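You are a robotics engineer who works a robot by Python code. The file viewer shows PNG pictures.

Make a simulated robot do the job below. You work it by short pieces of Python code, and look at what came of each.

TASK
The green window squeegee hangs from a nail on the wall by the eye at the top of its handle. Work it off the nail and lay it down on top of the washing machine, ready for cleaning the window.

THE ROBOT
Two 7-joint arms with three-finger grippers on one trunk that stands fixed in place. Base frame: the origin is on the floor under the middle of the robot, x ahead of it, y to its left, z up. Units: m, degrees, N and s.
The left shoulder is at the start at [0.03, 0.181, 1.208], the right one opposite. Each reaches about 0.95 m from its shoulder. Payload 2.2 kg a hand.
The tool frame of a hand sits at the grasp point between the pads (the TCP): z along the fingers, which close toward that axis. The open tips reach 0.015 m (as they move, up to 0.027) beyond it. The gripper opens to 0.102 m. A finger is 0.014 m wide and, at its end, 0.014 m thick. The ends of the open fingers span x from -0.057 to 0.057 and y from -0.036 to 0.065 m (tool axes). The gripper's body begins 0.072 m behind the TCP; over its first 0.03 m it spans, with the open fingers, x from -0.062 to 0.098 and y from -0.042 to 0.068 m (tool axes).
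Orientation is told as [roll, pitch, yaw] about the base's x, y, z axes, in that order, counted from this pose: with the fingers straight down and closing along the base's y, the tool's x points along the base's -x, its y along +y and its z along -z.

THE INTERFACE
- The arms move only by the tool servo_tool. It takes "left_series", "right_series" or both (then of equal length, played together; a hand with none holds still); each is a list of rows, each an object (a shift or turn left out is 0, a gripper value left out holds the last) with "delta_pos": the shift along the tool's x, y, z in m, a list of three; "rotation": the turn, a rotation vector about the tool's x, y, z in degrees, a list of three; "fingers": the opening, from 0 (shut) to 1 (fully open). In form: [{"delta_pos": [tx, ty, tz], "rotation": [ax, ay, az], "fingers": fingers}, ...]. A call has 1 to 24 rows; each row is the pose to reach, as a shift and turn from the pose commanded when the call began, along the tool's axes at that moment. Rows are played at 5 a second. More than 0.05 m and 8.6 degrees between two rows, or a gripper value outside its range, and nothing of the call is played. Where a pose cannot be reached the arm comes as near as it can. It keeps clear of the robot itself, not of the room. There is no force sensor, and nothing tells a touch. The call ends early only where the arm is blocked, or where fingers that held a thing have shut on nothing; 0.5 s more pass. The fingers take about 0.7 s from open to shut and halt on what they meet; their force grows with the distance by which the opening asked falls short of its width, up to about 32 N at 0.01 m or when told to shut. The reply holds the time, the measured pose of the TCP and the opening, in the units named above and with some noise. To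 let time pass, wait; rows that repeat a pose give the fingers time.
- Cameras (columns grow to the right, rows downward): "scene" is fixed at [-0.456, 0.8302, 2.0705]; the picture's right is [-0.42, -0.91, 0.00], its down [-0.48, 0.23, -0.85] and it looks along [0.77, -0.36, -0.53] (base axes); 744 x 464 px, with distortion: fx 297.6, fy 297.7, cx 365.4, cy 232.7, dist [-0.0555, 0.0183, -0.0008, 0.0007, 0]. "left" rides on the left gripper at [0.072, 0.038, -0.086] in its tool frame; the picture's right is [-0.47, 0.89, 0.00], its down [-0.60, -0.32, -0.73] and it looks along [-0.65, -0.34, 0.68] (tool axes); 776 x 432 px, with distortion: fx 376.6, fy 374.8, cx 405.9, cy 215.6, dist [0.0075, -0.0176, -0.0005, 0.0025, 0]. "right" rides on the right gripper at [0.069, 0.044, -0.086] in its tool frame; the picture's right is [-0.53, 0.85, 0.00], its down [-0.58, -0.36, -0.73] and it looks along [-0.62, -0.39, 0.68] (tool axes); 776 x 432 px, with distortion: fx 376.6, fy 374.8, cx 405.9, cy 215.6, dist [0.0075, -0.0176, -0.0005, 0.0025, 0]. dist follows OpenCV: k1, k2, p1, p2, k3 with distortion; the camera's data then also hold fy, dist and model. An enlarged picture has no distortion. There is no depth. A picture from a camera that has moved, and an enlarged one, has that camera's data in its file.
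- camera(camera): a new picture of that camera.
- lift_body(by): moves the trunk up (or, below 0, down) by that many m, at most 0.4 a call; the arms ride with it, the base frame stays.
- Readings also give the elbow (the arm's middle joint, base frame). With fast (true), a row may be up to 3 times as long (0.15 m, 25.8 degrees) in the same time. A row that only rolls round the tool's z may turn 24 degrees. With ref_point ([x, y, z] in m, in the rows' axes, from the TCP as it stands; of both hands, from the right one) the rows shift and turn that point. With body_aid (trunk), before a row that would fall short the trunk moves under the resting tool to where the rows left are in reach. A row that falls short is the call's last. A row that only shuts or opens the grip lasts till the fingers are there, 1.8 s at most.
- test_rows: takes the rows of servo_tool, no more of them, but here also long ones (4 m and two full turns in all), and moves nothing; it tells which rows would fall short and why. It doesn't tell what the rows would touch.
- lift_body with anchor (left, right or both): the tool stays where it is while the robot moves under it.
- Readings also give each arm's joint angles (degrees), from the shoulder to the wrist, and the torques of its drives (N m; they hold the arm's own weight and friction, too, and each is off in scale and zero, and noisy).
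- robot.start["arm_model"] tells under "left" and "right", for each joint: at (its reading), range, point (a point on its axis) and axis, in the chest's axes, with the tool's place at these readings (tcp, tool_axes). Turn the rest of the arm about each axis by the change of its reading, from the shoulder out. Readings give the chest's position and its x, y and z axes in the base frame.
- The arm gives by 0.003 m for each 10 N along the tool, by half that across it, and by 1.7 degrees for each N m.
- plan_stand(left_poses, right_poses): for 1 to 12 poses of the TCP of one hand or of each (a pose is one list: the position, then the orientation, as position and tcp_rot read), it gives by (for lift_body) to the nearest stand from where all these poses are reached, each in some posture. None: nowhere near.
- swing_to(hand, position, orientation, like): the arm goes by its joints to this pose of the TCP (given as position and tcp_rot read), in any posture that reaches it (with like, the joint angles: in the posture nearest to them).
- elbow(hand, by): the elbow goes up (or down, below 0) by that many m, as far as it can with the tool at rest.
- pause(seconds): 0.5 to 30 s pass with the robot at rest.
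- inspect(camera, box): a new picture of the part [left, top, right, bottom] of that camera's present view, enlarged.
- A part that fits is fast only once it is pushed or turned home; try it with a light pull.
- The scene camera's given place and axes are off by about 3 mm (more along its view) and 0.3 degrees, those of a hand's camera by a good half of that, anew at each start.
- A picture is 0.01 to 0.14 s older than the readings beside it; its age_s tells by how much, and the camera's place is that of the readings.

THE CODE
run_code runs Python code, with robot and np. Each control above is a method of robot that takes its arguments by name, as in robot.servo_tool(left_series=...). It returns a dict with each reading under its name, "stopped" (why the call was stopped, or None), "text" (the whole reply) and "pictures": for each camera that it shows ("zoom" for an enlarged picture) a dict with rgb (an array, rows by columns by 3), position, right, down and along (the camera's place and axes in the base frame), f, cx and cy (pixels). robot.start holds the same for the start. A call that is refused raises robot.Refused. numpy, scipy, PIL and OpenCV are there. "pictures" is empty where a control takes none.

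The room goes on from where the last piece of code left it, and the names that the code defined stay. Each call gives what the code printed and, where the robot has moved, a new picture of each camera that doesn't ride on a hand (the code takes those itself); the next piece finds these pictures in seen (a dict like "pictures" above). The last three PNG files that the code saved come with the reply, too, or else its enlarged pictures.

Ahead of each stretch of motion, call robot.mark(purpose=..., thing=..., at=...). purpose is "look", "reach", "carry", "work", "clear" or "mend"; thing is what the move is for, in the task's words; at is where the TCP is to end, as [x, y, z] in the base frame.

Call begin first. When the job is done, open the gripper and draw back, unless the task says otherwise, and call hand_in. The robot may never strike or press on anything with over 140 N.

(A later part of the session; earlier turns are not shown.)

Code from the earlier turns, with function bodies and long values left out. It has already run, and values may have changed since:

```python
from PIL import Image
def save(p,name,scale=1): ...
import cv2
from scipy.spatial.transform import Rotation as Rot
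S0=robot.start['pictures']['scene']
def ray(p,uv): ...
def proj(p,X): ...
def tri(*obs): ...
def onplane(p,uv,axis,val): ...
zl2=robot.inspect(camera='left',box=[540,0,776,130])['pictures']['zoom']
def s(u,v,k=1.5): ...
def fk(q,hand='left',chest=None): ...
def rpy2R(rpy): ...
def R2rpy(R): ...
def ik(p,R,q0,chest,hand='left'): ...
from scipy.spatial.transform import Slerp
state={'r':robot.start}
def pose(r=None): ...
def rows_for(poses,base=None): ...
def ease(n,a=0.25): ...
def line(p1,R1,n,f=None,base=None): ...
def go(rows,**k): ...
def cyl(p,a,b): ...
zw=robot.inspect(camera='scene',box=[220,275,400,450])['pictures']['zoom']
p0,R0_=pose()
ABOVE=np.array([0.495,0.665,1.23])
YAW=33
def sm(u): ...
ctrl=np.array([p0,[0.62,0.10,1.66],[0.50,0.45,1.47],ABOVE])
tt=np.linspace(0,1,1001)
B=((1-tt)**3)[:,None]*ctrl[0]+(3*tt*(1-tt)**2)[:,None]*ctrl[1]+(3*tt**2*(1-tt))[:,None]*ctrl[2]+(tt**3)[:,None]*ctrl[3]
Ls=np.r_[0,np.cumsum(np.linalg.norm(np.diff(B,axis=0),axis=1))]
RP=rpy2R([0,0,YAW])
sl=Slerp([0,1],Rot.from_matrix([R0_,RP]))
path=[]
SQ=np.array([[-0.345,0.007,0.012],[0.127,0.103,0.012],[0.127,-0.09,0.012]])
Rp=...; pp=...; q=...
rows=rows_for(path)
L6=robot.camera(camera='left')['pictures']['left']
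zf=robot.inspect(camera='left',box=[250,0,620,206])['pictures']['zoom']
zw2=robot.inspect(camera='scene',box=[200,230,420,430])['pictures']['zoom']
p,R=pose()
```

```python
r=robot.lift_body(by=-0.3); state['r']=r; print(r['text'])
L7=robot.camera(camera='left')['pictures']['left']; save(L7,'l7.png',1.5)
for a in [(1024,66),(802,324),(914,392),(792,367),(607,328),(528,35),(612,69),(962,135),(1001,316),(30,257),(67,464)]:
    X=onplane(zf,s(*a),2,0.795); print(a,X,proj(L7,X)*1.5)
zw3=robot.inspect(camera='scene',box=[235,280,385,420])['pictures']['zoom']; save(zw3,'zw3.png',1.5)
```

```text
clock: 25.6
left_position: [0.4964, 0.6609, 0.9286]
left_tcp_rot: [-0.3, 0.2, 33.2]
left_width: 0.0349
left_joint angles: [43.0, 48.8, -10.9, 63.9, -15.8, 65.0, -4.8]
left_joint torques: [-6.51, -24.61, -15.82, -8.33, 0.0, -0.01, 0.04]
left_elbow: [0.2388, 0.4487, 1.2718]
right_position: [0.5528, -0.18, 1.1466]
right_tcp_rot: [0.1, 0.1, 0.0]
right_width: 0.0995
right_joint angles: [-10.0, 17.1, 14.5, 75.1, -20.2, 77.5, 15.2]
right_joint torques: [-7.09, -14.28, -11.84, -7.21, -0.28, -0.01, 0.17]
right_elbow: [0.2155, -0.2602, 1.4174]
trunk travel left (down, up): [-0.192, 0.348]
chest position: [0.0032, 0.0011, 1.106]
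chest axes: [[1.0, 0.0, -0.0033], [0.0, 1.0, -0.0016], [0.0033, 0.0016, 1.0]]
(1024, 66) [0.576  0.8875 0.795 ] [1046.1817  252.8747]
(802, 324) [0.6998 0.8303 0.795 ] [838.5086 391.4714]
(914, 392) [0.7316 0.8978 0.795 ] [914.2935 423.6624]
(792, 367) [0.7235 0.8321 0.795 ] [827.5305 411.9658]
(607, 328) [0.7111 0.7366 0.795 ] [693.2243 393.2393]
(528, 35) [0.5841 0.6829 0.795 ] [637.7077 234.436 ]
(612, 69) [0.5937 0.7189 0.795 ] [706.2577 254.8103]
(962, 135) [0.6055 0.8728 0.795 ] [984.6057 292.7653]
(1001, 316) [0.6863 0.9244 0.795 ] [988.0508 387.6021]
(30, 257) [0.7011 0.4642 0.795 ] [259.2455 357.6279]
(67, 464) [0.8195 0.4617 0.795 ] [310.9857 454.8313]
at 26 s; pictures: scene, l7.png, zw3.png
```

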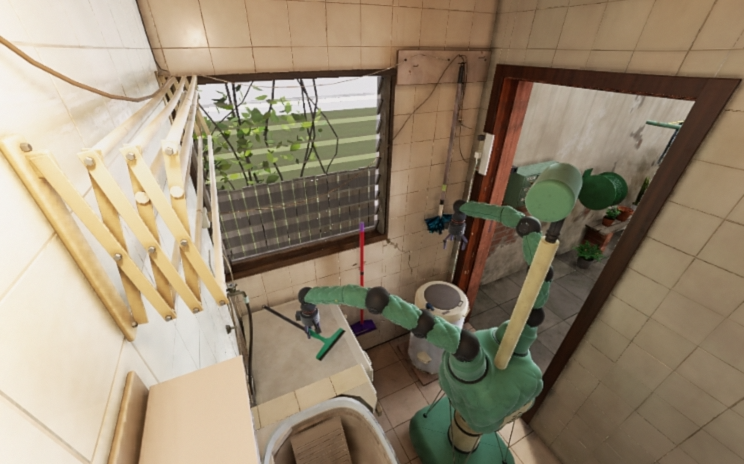

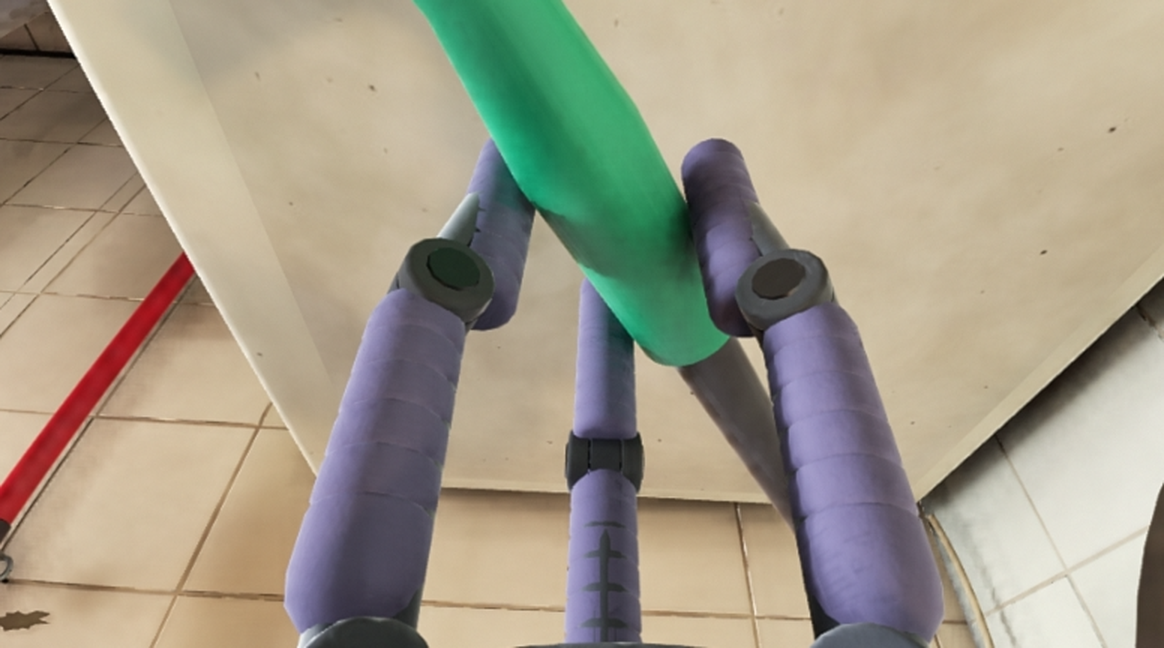

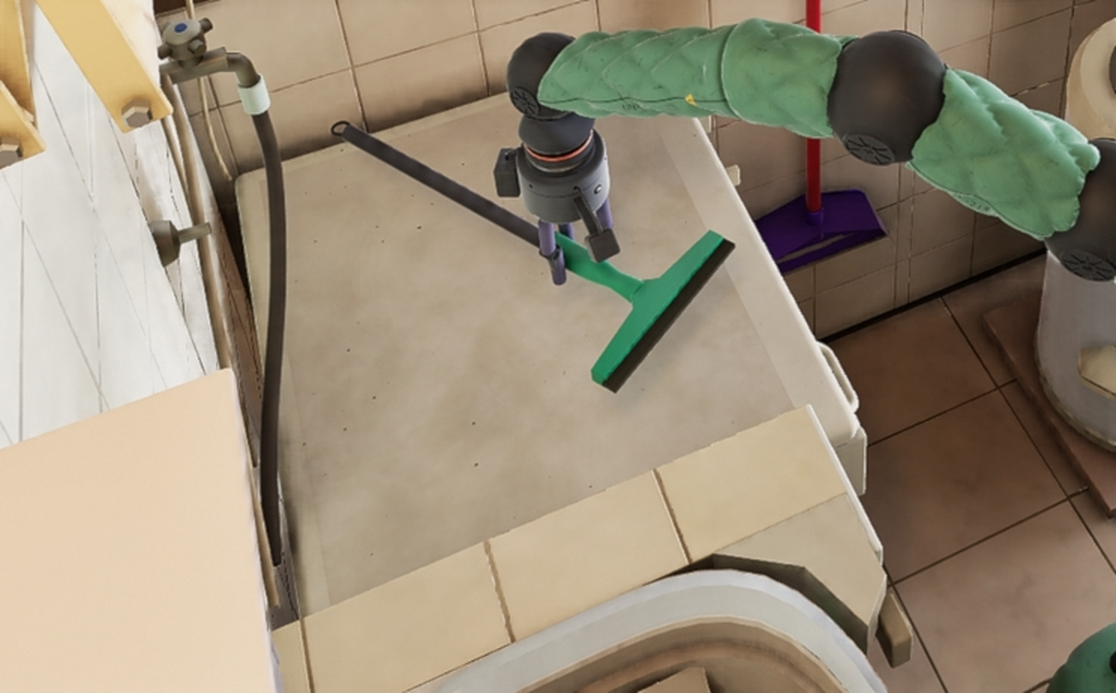

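```python
for a,b in [((1024,66),(1044,252)),((914,392),(913,424)),((962,135),(983,292)),((1001,316),(986,387)),((30,257),(259,354))]:
    print(tri((zf,s(*a)),(L7,s(*b))))
print(tri((L7,s(1112,129)),(zw3,s(345,429))))
p,R=pose()
print(proj(zw3,p+SQ@R.T)*1.5)
print('plan',(p+SQ@R.T))
# rod in the tool frame, from the hand picture
def toolcam(P,p,R):
    Q=dict(P); Q['position']=R.T@(P['position']-p)
    for k in ('right','down','along'): Q[k]=R.T@P[k]
    return Q
Q=toolcam(L7,p,R)
for a,b,d in [((537,210),(680,187),0.0262),((636,341),(660,150),0.0262),((680,368),(738,340),0.018)]:
    o,va=ray(Q,s(*a));_,vb=ray(Q,s(*b))
    aa=np.arctan2(va[1],va[2]);ab=np.arctan2(vb[1],vb[2]);m=(aa+ab)/2;h=abs(aa-ab)/2;D=d/2/np.sin(h)
    print('rod y,z',o[1]+D*np.sin(m),o[2]+D*np.cos(m))
for z in (0.024,0.027): print(z,proj(Q,np.array([0.006,0.0255,z]))*1.5)
```

```text
(array([0.577 , 0.8884, 0.7927]), [0.00024470052242668556, 0.0002447005224266622])
(array([0.7321, 0.8976, 0.7946]), [0.0004432472551594183, 0.00044324725515959204])
(array([0.6063, 0.8735, 0.7931]), [0.00022346907272258236, 0.00022346907272274242])
(array([0.6876, 0.9251, 0.7931]), [0.00043932156013674363, 0.00043932156013696335])
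(array([0.7031, 0.462 , 0.7907]), [0.0006416538563392527, 0.0006416538563392685])
(array([0.5264, 0.9101, 0.7549]), [0.0011764933356090731, 0.0011764933356089677])
[[331.1138 126.4521]
 [611.6833 397.655 ]
 [734.6752 248.1012]]
plan [[0.7812 0.8556 0.9154]
 [0.3337 0.6775 0.9165]
 [0.4394 0.516  0.9175]]
rod y,z 0.007947264574566116 0.009412904442933148
rod y,z 0.0075379759097950125 0.010548299561004934
rod y,z 0.005843019685227734 0.01716542502397632
0.024 [700.8847 158.1421]
0.027 [699.3364 150.9143]
at 26 s; pictures: none, as the robot has not moved
```

```python
zg=robot.inspect(camera='left',box=[440,0,776,290])['pictures']['zoom']
zh=robot.inspect(camera='left',box=[60,0,400,200])['pictures']['zoom']
def rect(P,z,res=0.001):
    xs=np.arange(0.88,0.28,-res); ys=np.arange(0.99,0.44,-res)
    X=np.stack(np.meshgrid(xs,ys,indexing='ij')+[np.full((len(xs),len(ys)),z)],-1).reshape(-1,3) if isinstance(np.meshgrid(xs,ys),list) else np.stack(list(np.meshgrid(xs,ys,indexing='ij'))+[np.full((len(xs),len(ys)),z)],-1).reshape(-1,3)
    uv=proj(P,X); 
    Xc=(X-P['position']); bad=(Xc@P['along'])<0.45*np.linalg.norm(Xc,axis=1); uv[bad]=-10
    uv=uv.reshape(len(xs),len(ys),2).astype(np.float32)
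    g=cv2.remap(cv2.cvtColor(P['rgb'],cv2.COLOR_RGB2GRAY),uv[...,0],uv[...,1],cv2.INTER_CUBIC).astype(float)
    return np.clip(128+(g-cv2.medianBlur(g.astype(np.uint8),61))*7,0,255).astype(np.uint8)
Image.fromarray(np.hstack([rect(zw,0.793),rect(L7,0.793),rect(zg,0.793)])).save('rect.png')
print(tri((L7,s(372,88)),(zw,s(855,371,k=2))))
print(onplane(L7,s(1112,129),2,0.793),onplane(zw3,s(345,429),2,0.793))
```

```text
(array([0.533 , 0.565 , 0.7409]), [0.01964945882496661, 0.01964945882496668])
[0.511  0.8732 0.793 ] [0.4966 0.9074 0.793 ]
at 26 s; pictures: rect.png
```

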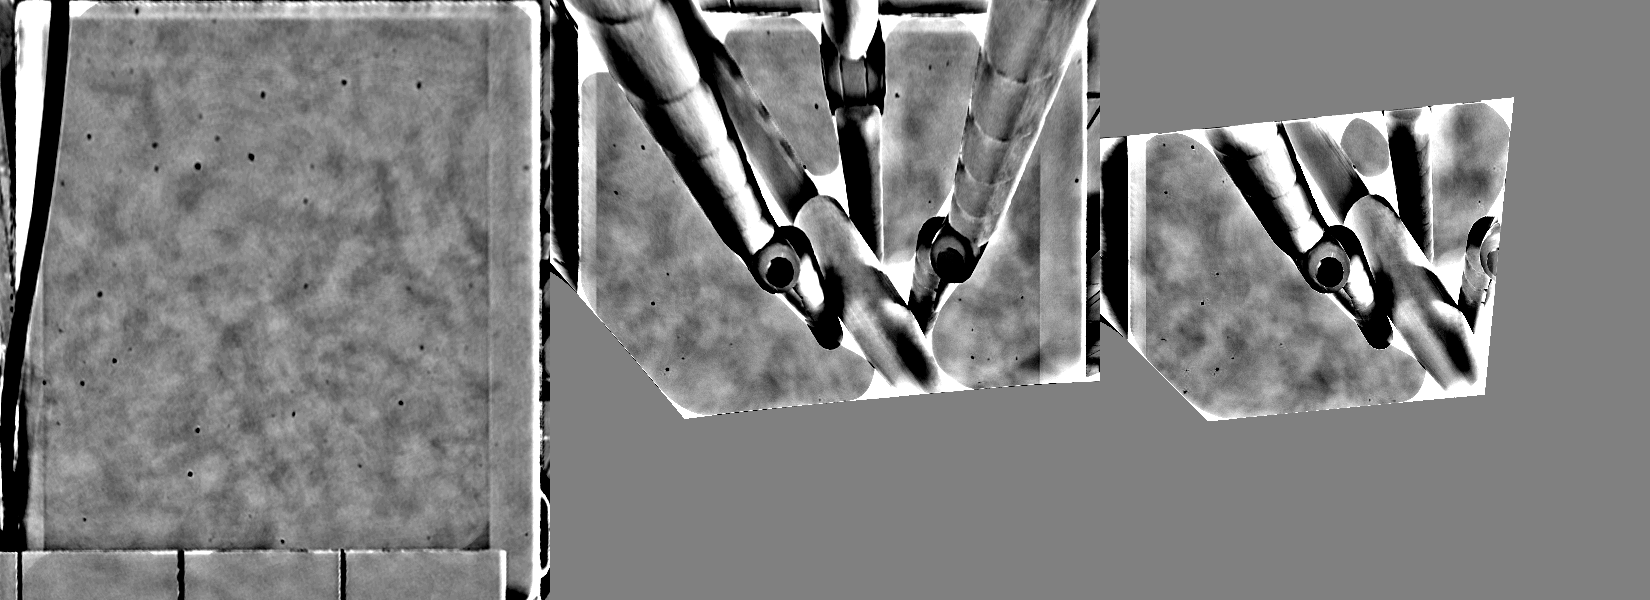

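```python
p,R=pose()
PL=np.array([0.503,0.668,0.8205])
robot.mark(purpose='carry',thing='green window squeegee, laid on top of the washing machine',at=PL.tolist())
us=[0.06,0.22,0.42,0.62,0.78,0.89,0.955,0.985,1.0]
rows=rows_for([(p+(PL-p)*u,R,None) for u in us])
t=robot.test_rows(left_series=rows); print(t['text'])
if 'every row is in reach' in t['text']:
    r=go(rows)
    L8=robot.camera(camera='left')['pictures']['left']; save(L8,'l8.png',1.5)
    zw4=robot.inspect(camera='scene',box=[260,305,360,385])['pictures']['zoom']; save(zw4,'zw4.png',1.5)
```

```text
every row is in reach
clock: 27.8
left_position: [0.504, 0.6674, 0.8183]
left_tcp_rot: [-0.3, 0.2, 33.2]
left_width: 0.0349
left_joint angles: [45.3, 58.6, -7.8, 57.4, -16.2, 58.2, -5.2]
left_joint torques: [-6.86, -25.71, -16.12, -8.05, -0.01, -0.08, 0.03]
left_elbow: [0.2621, 0.4655, 1.2024]
right_position: [0.5528, -0.1798, 1.1461]
right_tcp_rot: [0.1, 0.1, 0.0]
right_width: 0.0995
right_joint angles: [-10.0, 17.1, 14.6, 75.2, -20.2, 77.5, 15.2]
right_joint torques: [-6.42, -14.23, -12.42, -7.75, -0.18, 0.1, 0.11]
right_elbow: [0.2155, -0.2602, 1.4174]
left joints allow a turn about the tool's z of: [160.0, -170.0]
trunk travel left (down, up): [-0.192, 0.348]
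chest position: [0.0033, 0.0012, 1.106]
chest axes: [[1.0, 0.0, -0.0033], [0.0, 1.0, -0.0017], [0.0033, 0.0017, 1.0]]
at 28 s; pictures: scene, l8.png, zw4.png
```

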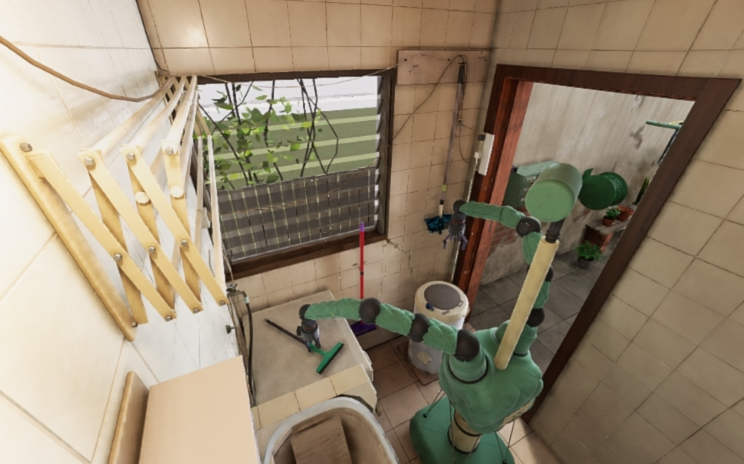

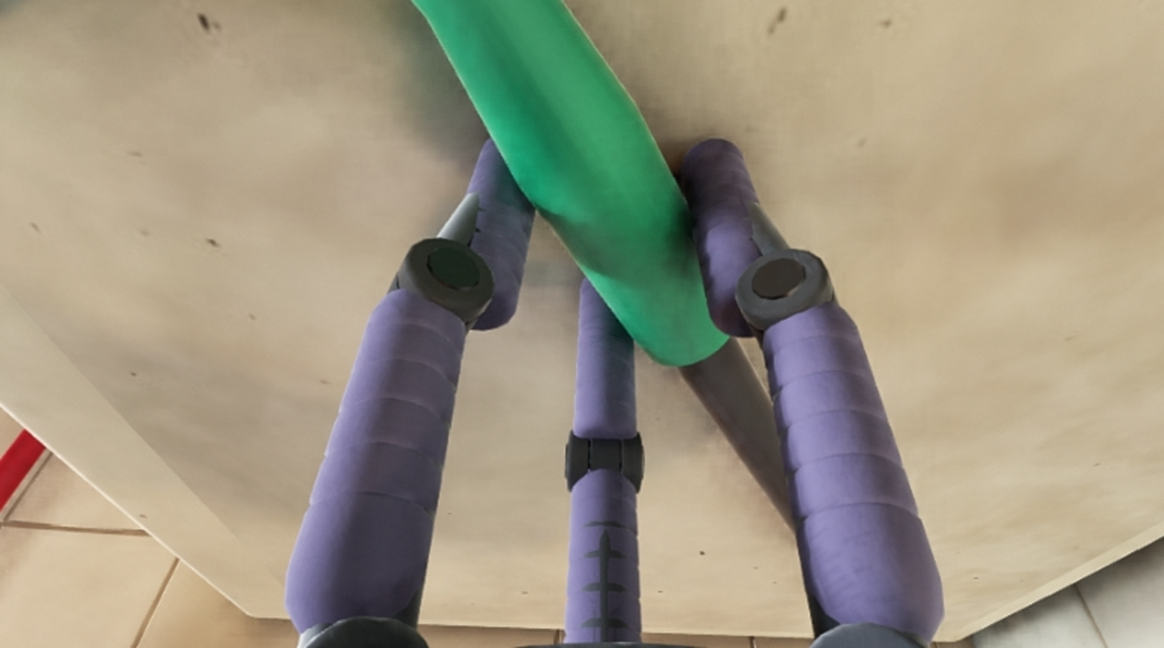

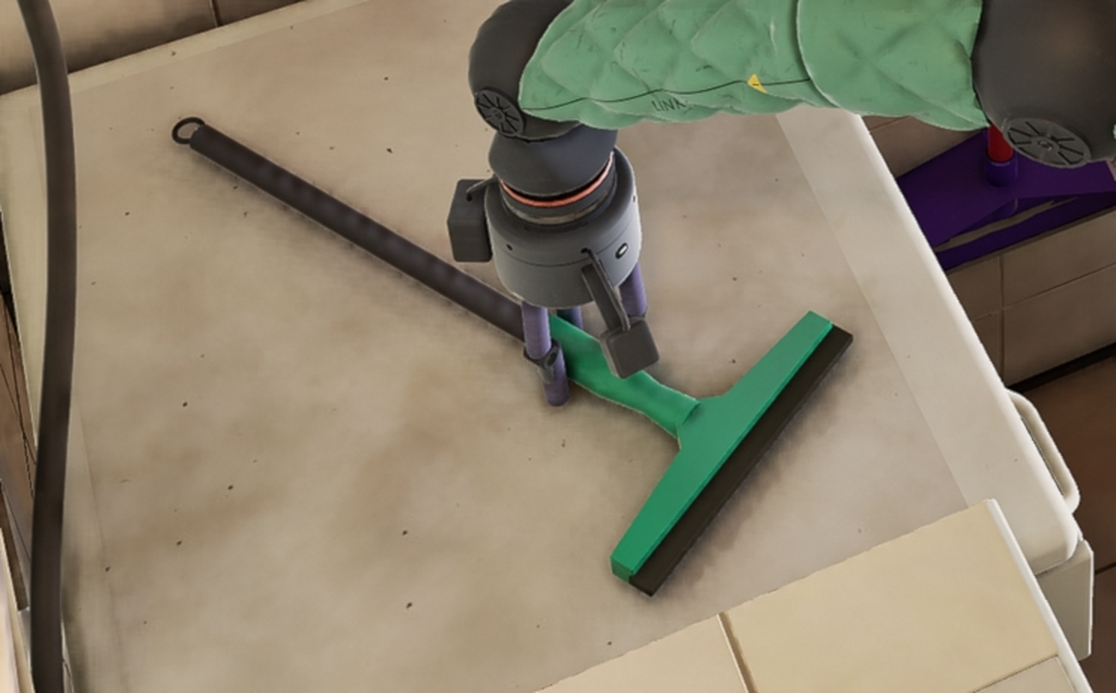

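```python
p,R=pose()
for a,b in [((372,88),(212,243)),((258,76),(36,228)),((385,150),(251,316)),((259,354),(142,516)),((290,202),(133,374))]:
    X,e=tri((L7,s(*a)),(L8,s(*b))); print(X,e,R.T@(X-p))
for a,b in [((563,443),(778,18)),((549,417),(0,0))][:1]:
    X,e=tri((zw4,s(*a)),(L8,s(*b))); print('scene',X,e,R.T@(X-p))
```

```text
[0.5235 0.5669 0.791 ] [0.0006342195109609748, 0.000634219510960904] [ 0.0386 -0.0946  0.0279]
[0.5228 0.5226 0.7907] [0.0005015020716955818, 0.0005015020716956222] [ 0.0634 -0.1313  0.0285]
[0.5518 0.5664 0.7901] [0.0006901663307673743, 0.0006901663307675564] [ 0.0153 -0.1106  0.0289]
[0.7052 0.4592 0.7885] [0.0005775088928694052, 0.0005775088928693266] [-0.0545 -0.2842  0.0311]
[0.5841 0.5164 0.7904] [0.00026900666929267214, 0.0002690066692923574] [ 0.0156 -0.17    0.0289]
scene [0.4579 0.6944 0.7991] [0.00422267244658252, 0.004222672446582643] [0.0237 0.0479 0.019 ]
at 28 s; pictures: none, as the robot has not moved
```

```python
robot.mark(purpose='clear',thing='green window squeegee',at=(p+R@np.array([0.03,0,-0.18])).tolist())
rows=[{'delta_pos':[0,0,0.001],'fingers':0.31},{'delta_pos':[0,0,0.001],'fingers':0.40},{'delta_pos':[0,0,0.001],'fingers':0.65},
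      {'delta_pos':[0,0,-0.008],'fingers':0.8},{'delta_pos':[0,0,-0.03],'fingers':0.95},{'delta_pos':[0.003,0,-0.065],'fingers':1.0},
      {'delta_pos':[0.011,0,-0.105]},{'delta_pos':[0.02,0,-0.143]},{'delta_pos':[0.027,0,-0.169]},{'delta_pos':[0.03,0,-0.18]}]
r=go(rows)
L9=robot.camera(camera='left')['pictures']['left']; save(L9,'l9.png',1.0)
zw5=robot.inspect(camera='scene',box=[235,280,385,420])['pictures']['zoom']; save(zw5,'zw5.png',1.5)
z9=robot.inspect(camera='scene',box=[370,40,510,180])['pictures']['zoom']; save(z9,'z9.png')
```

```text
clock: 31.0
left_position: [0.4762, 0.649, 1.0001]
left_tcp_rot: [-0.2, 0.3, 33.3]
left_width: 0.0993
left_joint angles: [41.8, 40.2, -9.7, 66.8, -15.6, 69.8, -4.7]
left_joint torques: [-6.37, -22.57, -15.02, -8.05, 0.1, 0.09, -0.01]
left_elbow: [0.216, 0.4365, 1.32]
right_position: [0.5548, -0.1802, 1.1461]
right_tcp_rot: [0.0, 0.1, 0.0]
right_width: 0.0995
right_joint angles: [-10.1, 17.2, 14.6, 75.1, -20.2, 77.5, 15.2]
right_joint torques: [-6.41, -14.92, -12.4, -7.44, -0.18, 0.08, 0.11]
right_elbow: [0.2155, -0.2602, 1.4174]
left joints allow a turn about the tool's z of: [160.0, -170.0]
trunk travel left (down, up): [-0.192, 0.348]
chest position: [0.0031, 0.0009, 1.106]
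chest axes: [[1.0, 0.0, -0.0031], [0.0, 1.0, -0.0015], [0.0031, 0.0015, 1.0]]
at 31 s; pictures: scene, l9.png, zw5.png, z9.png
```

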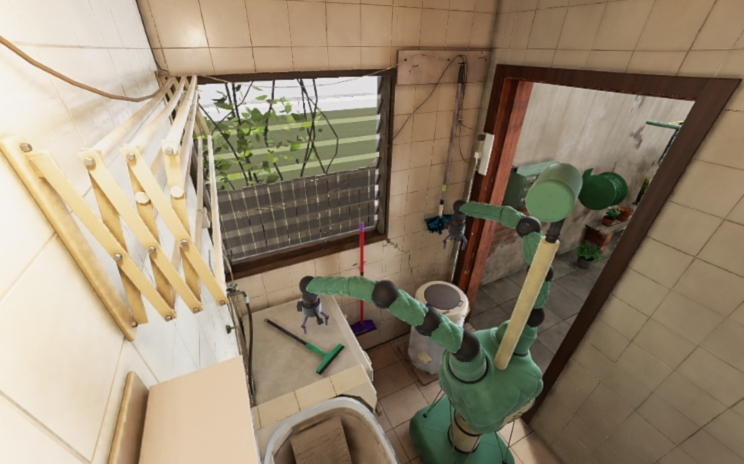

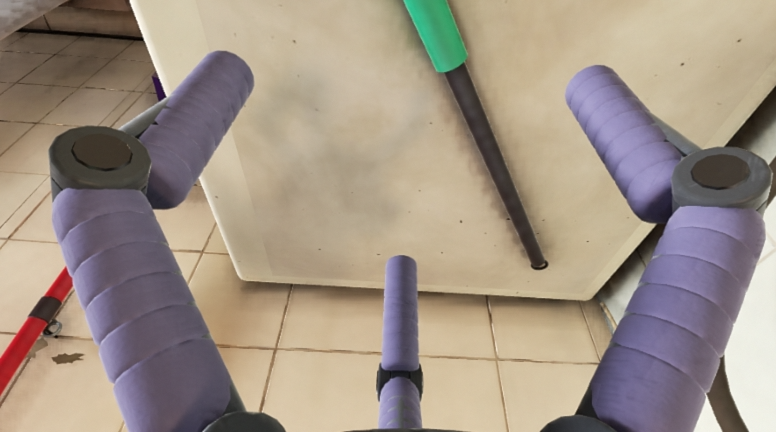

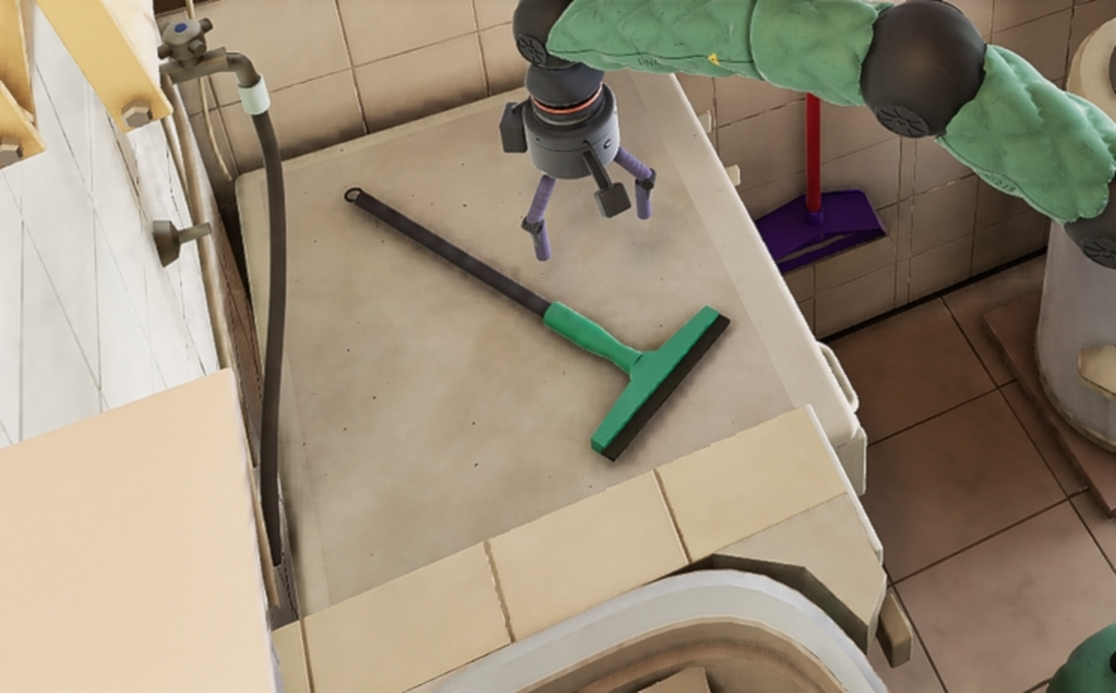

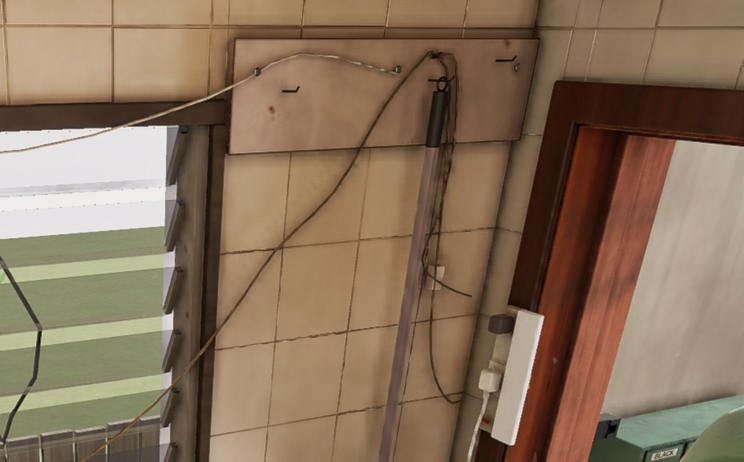

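Request:
hand_in()

```text
Handed in.
```

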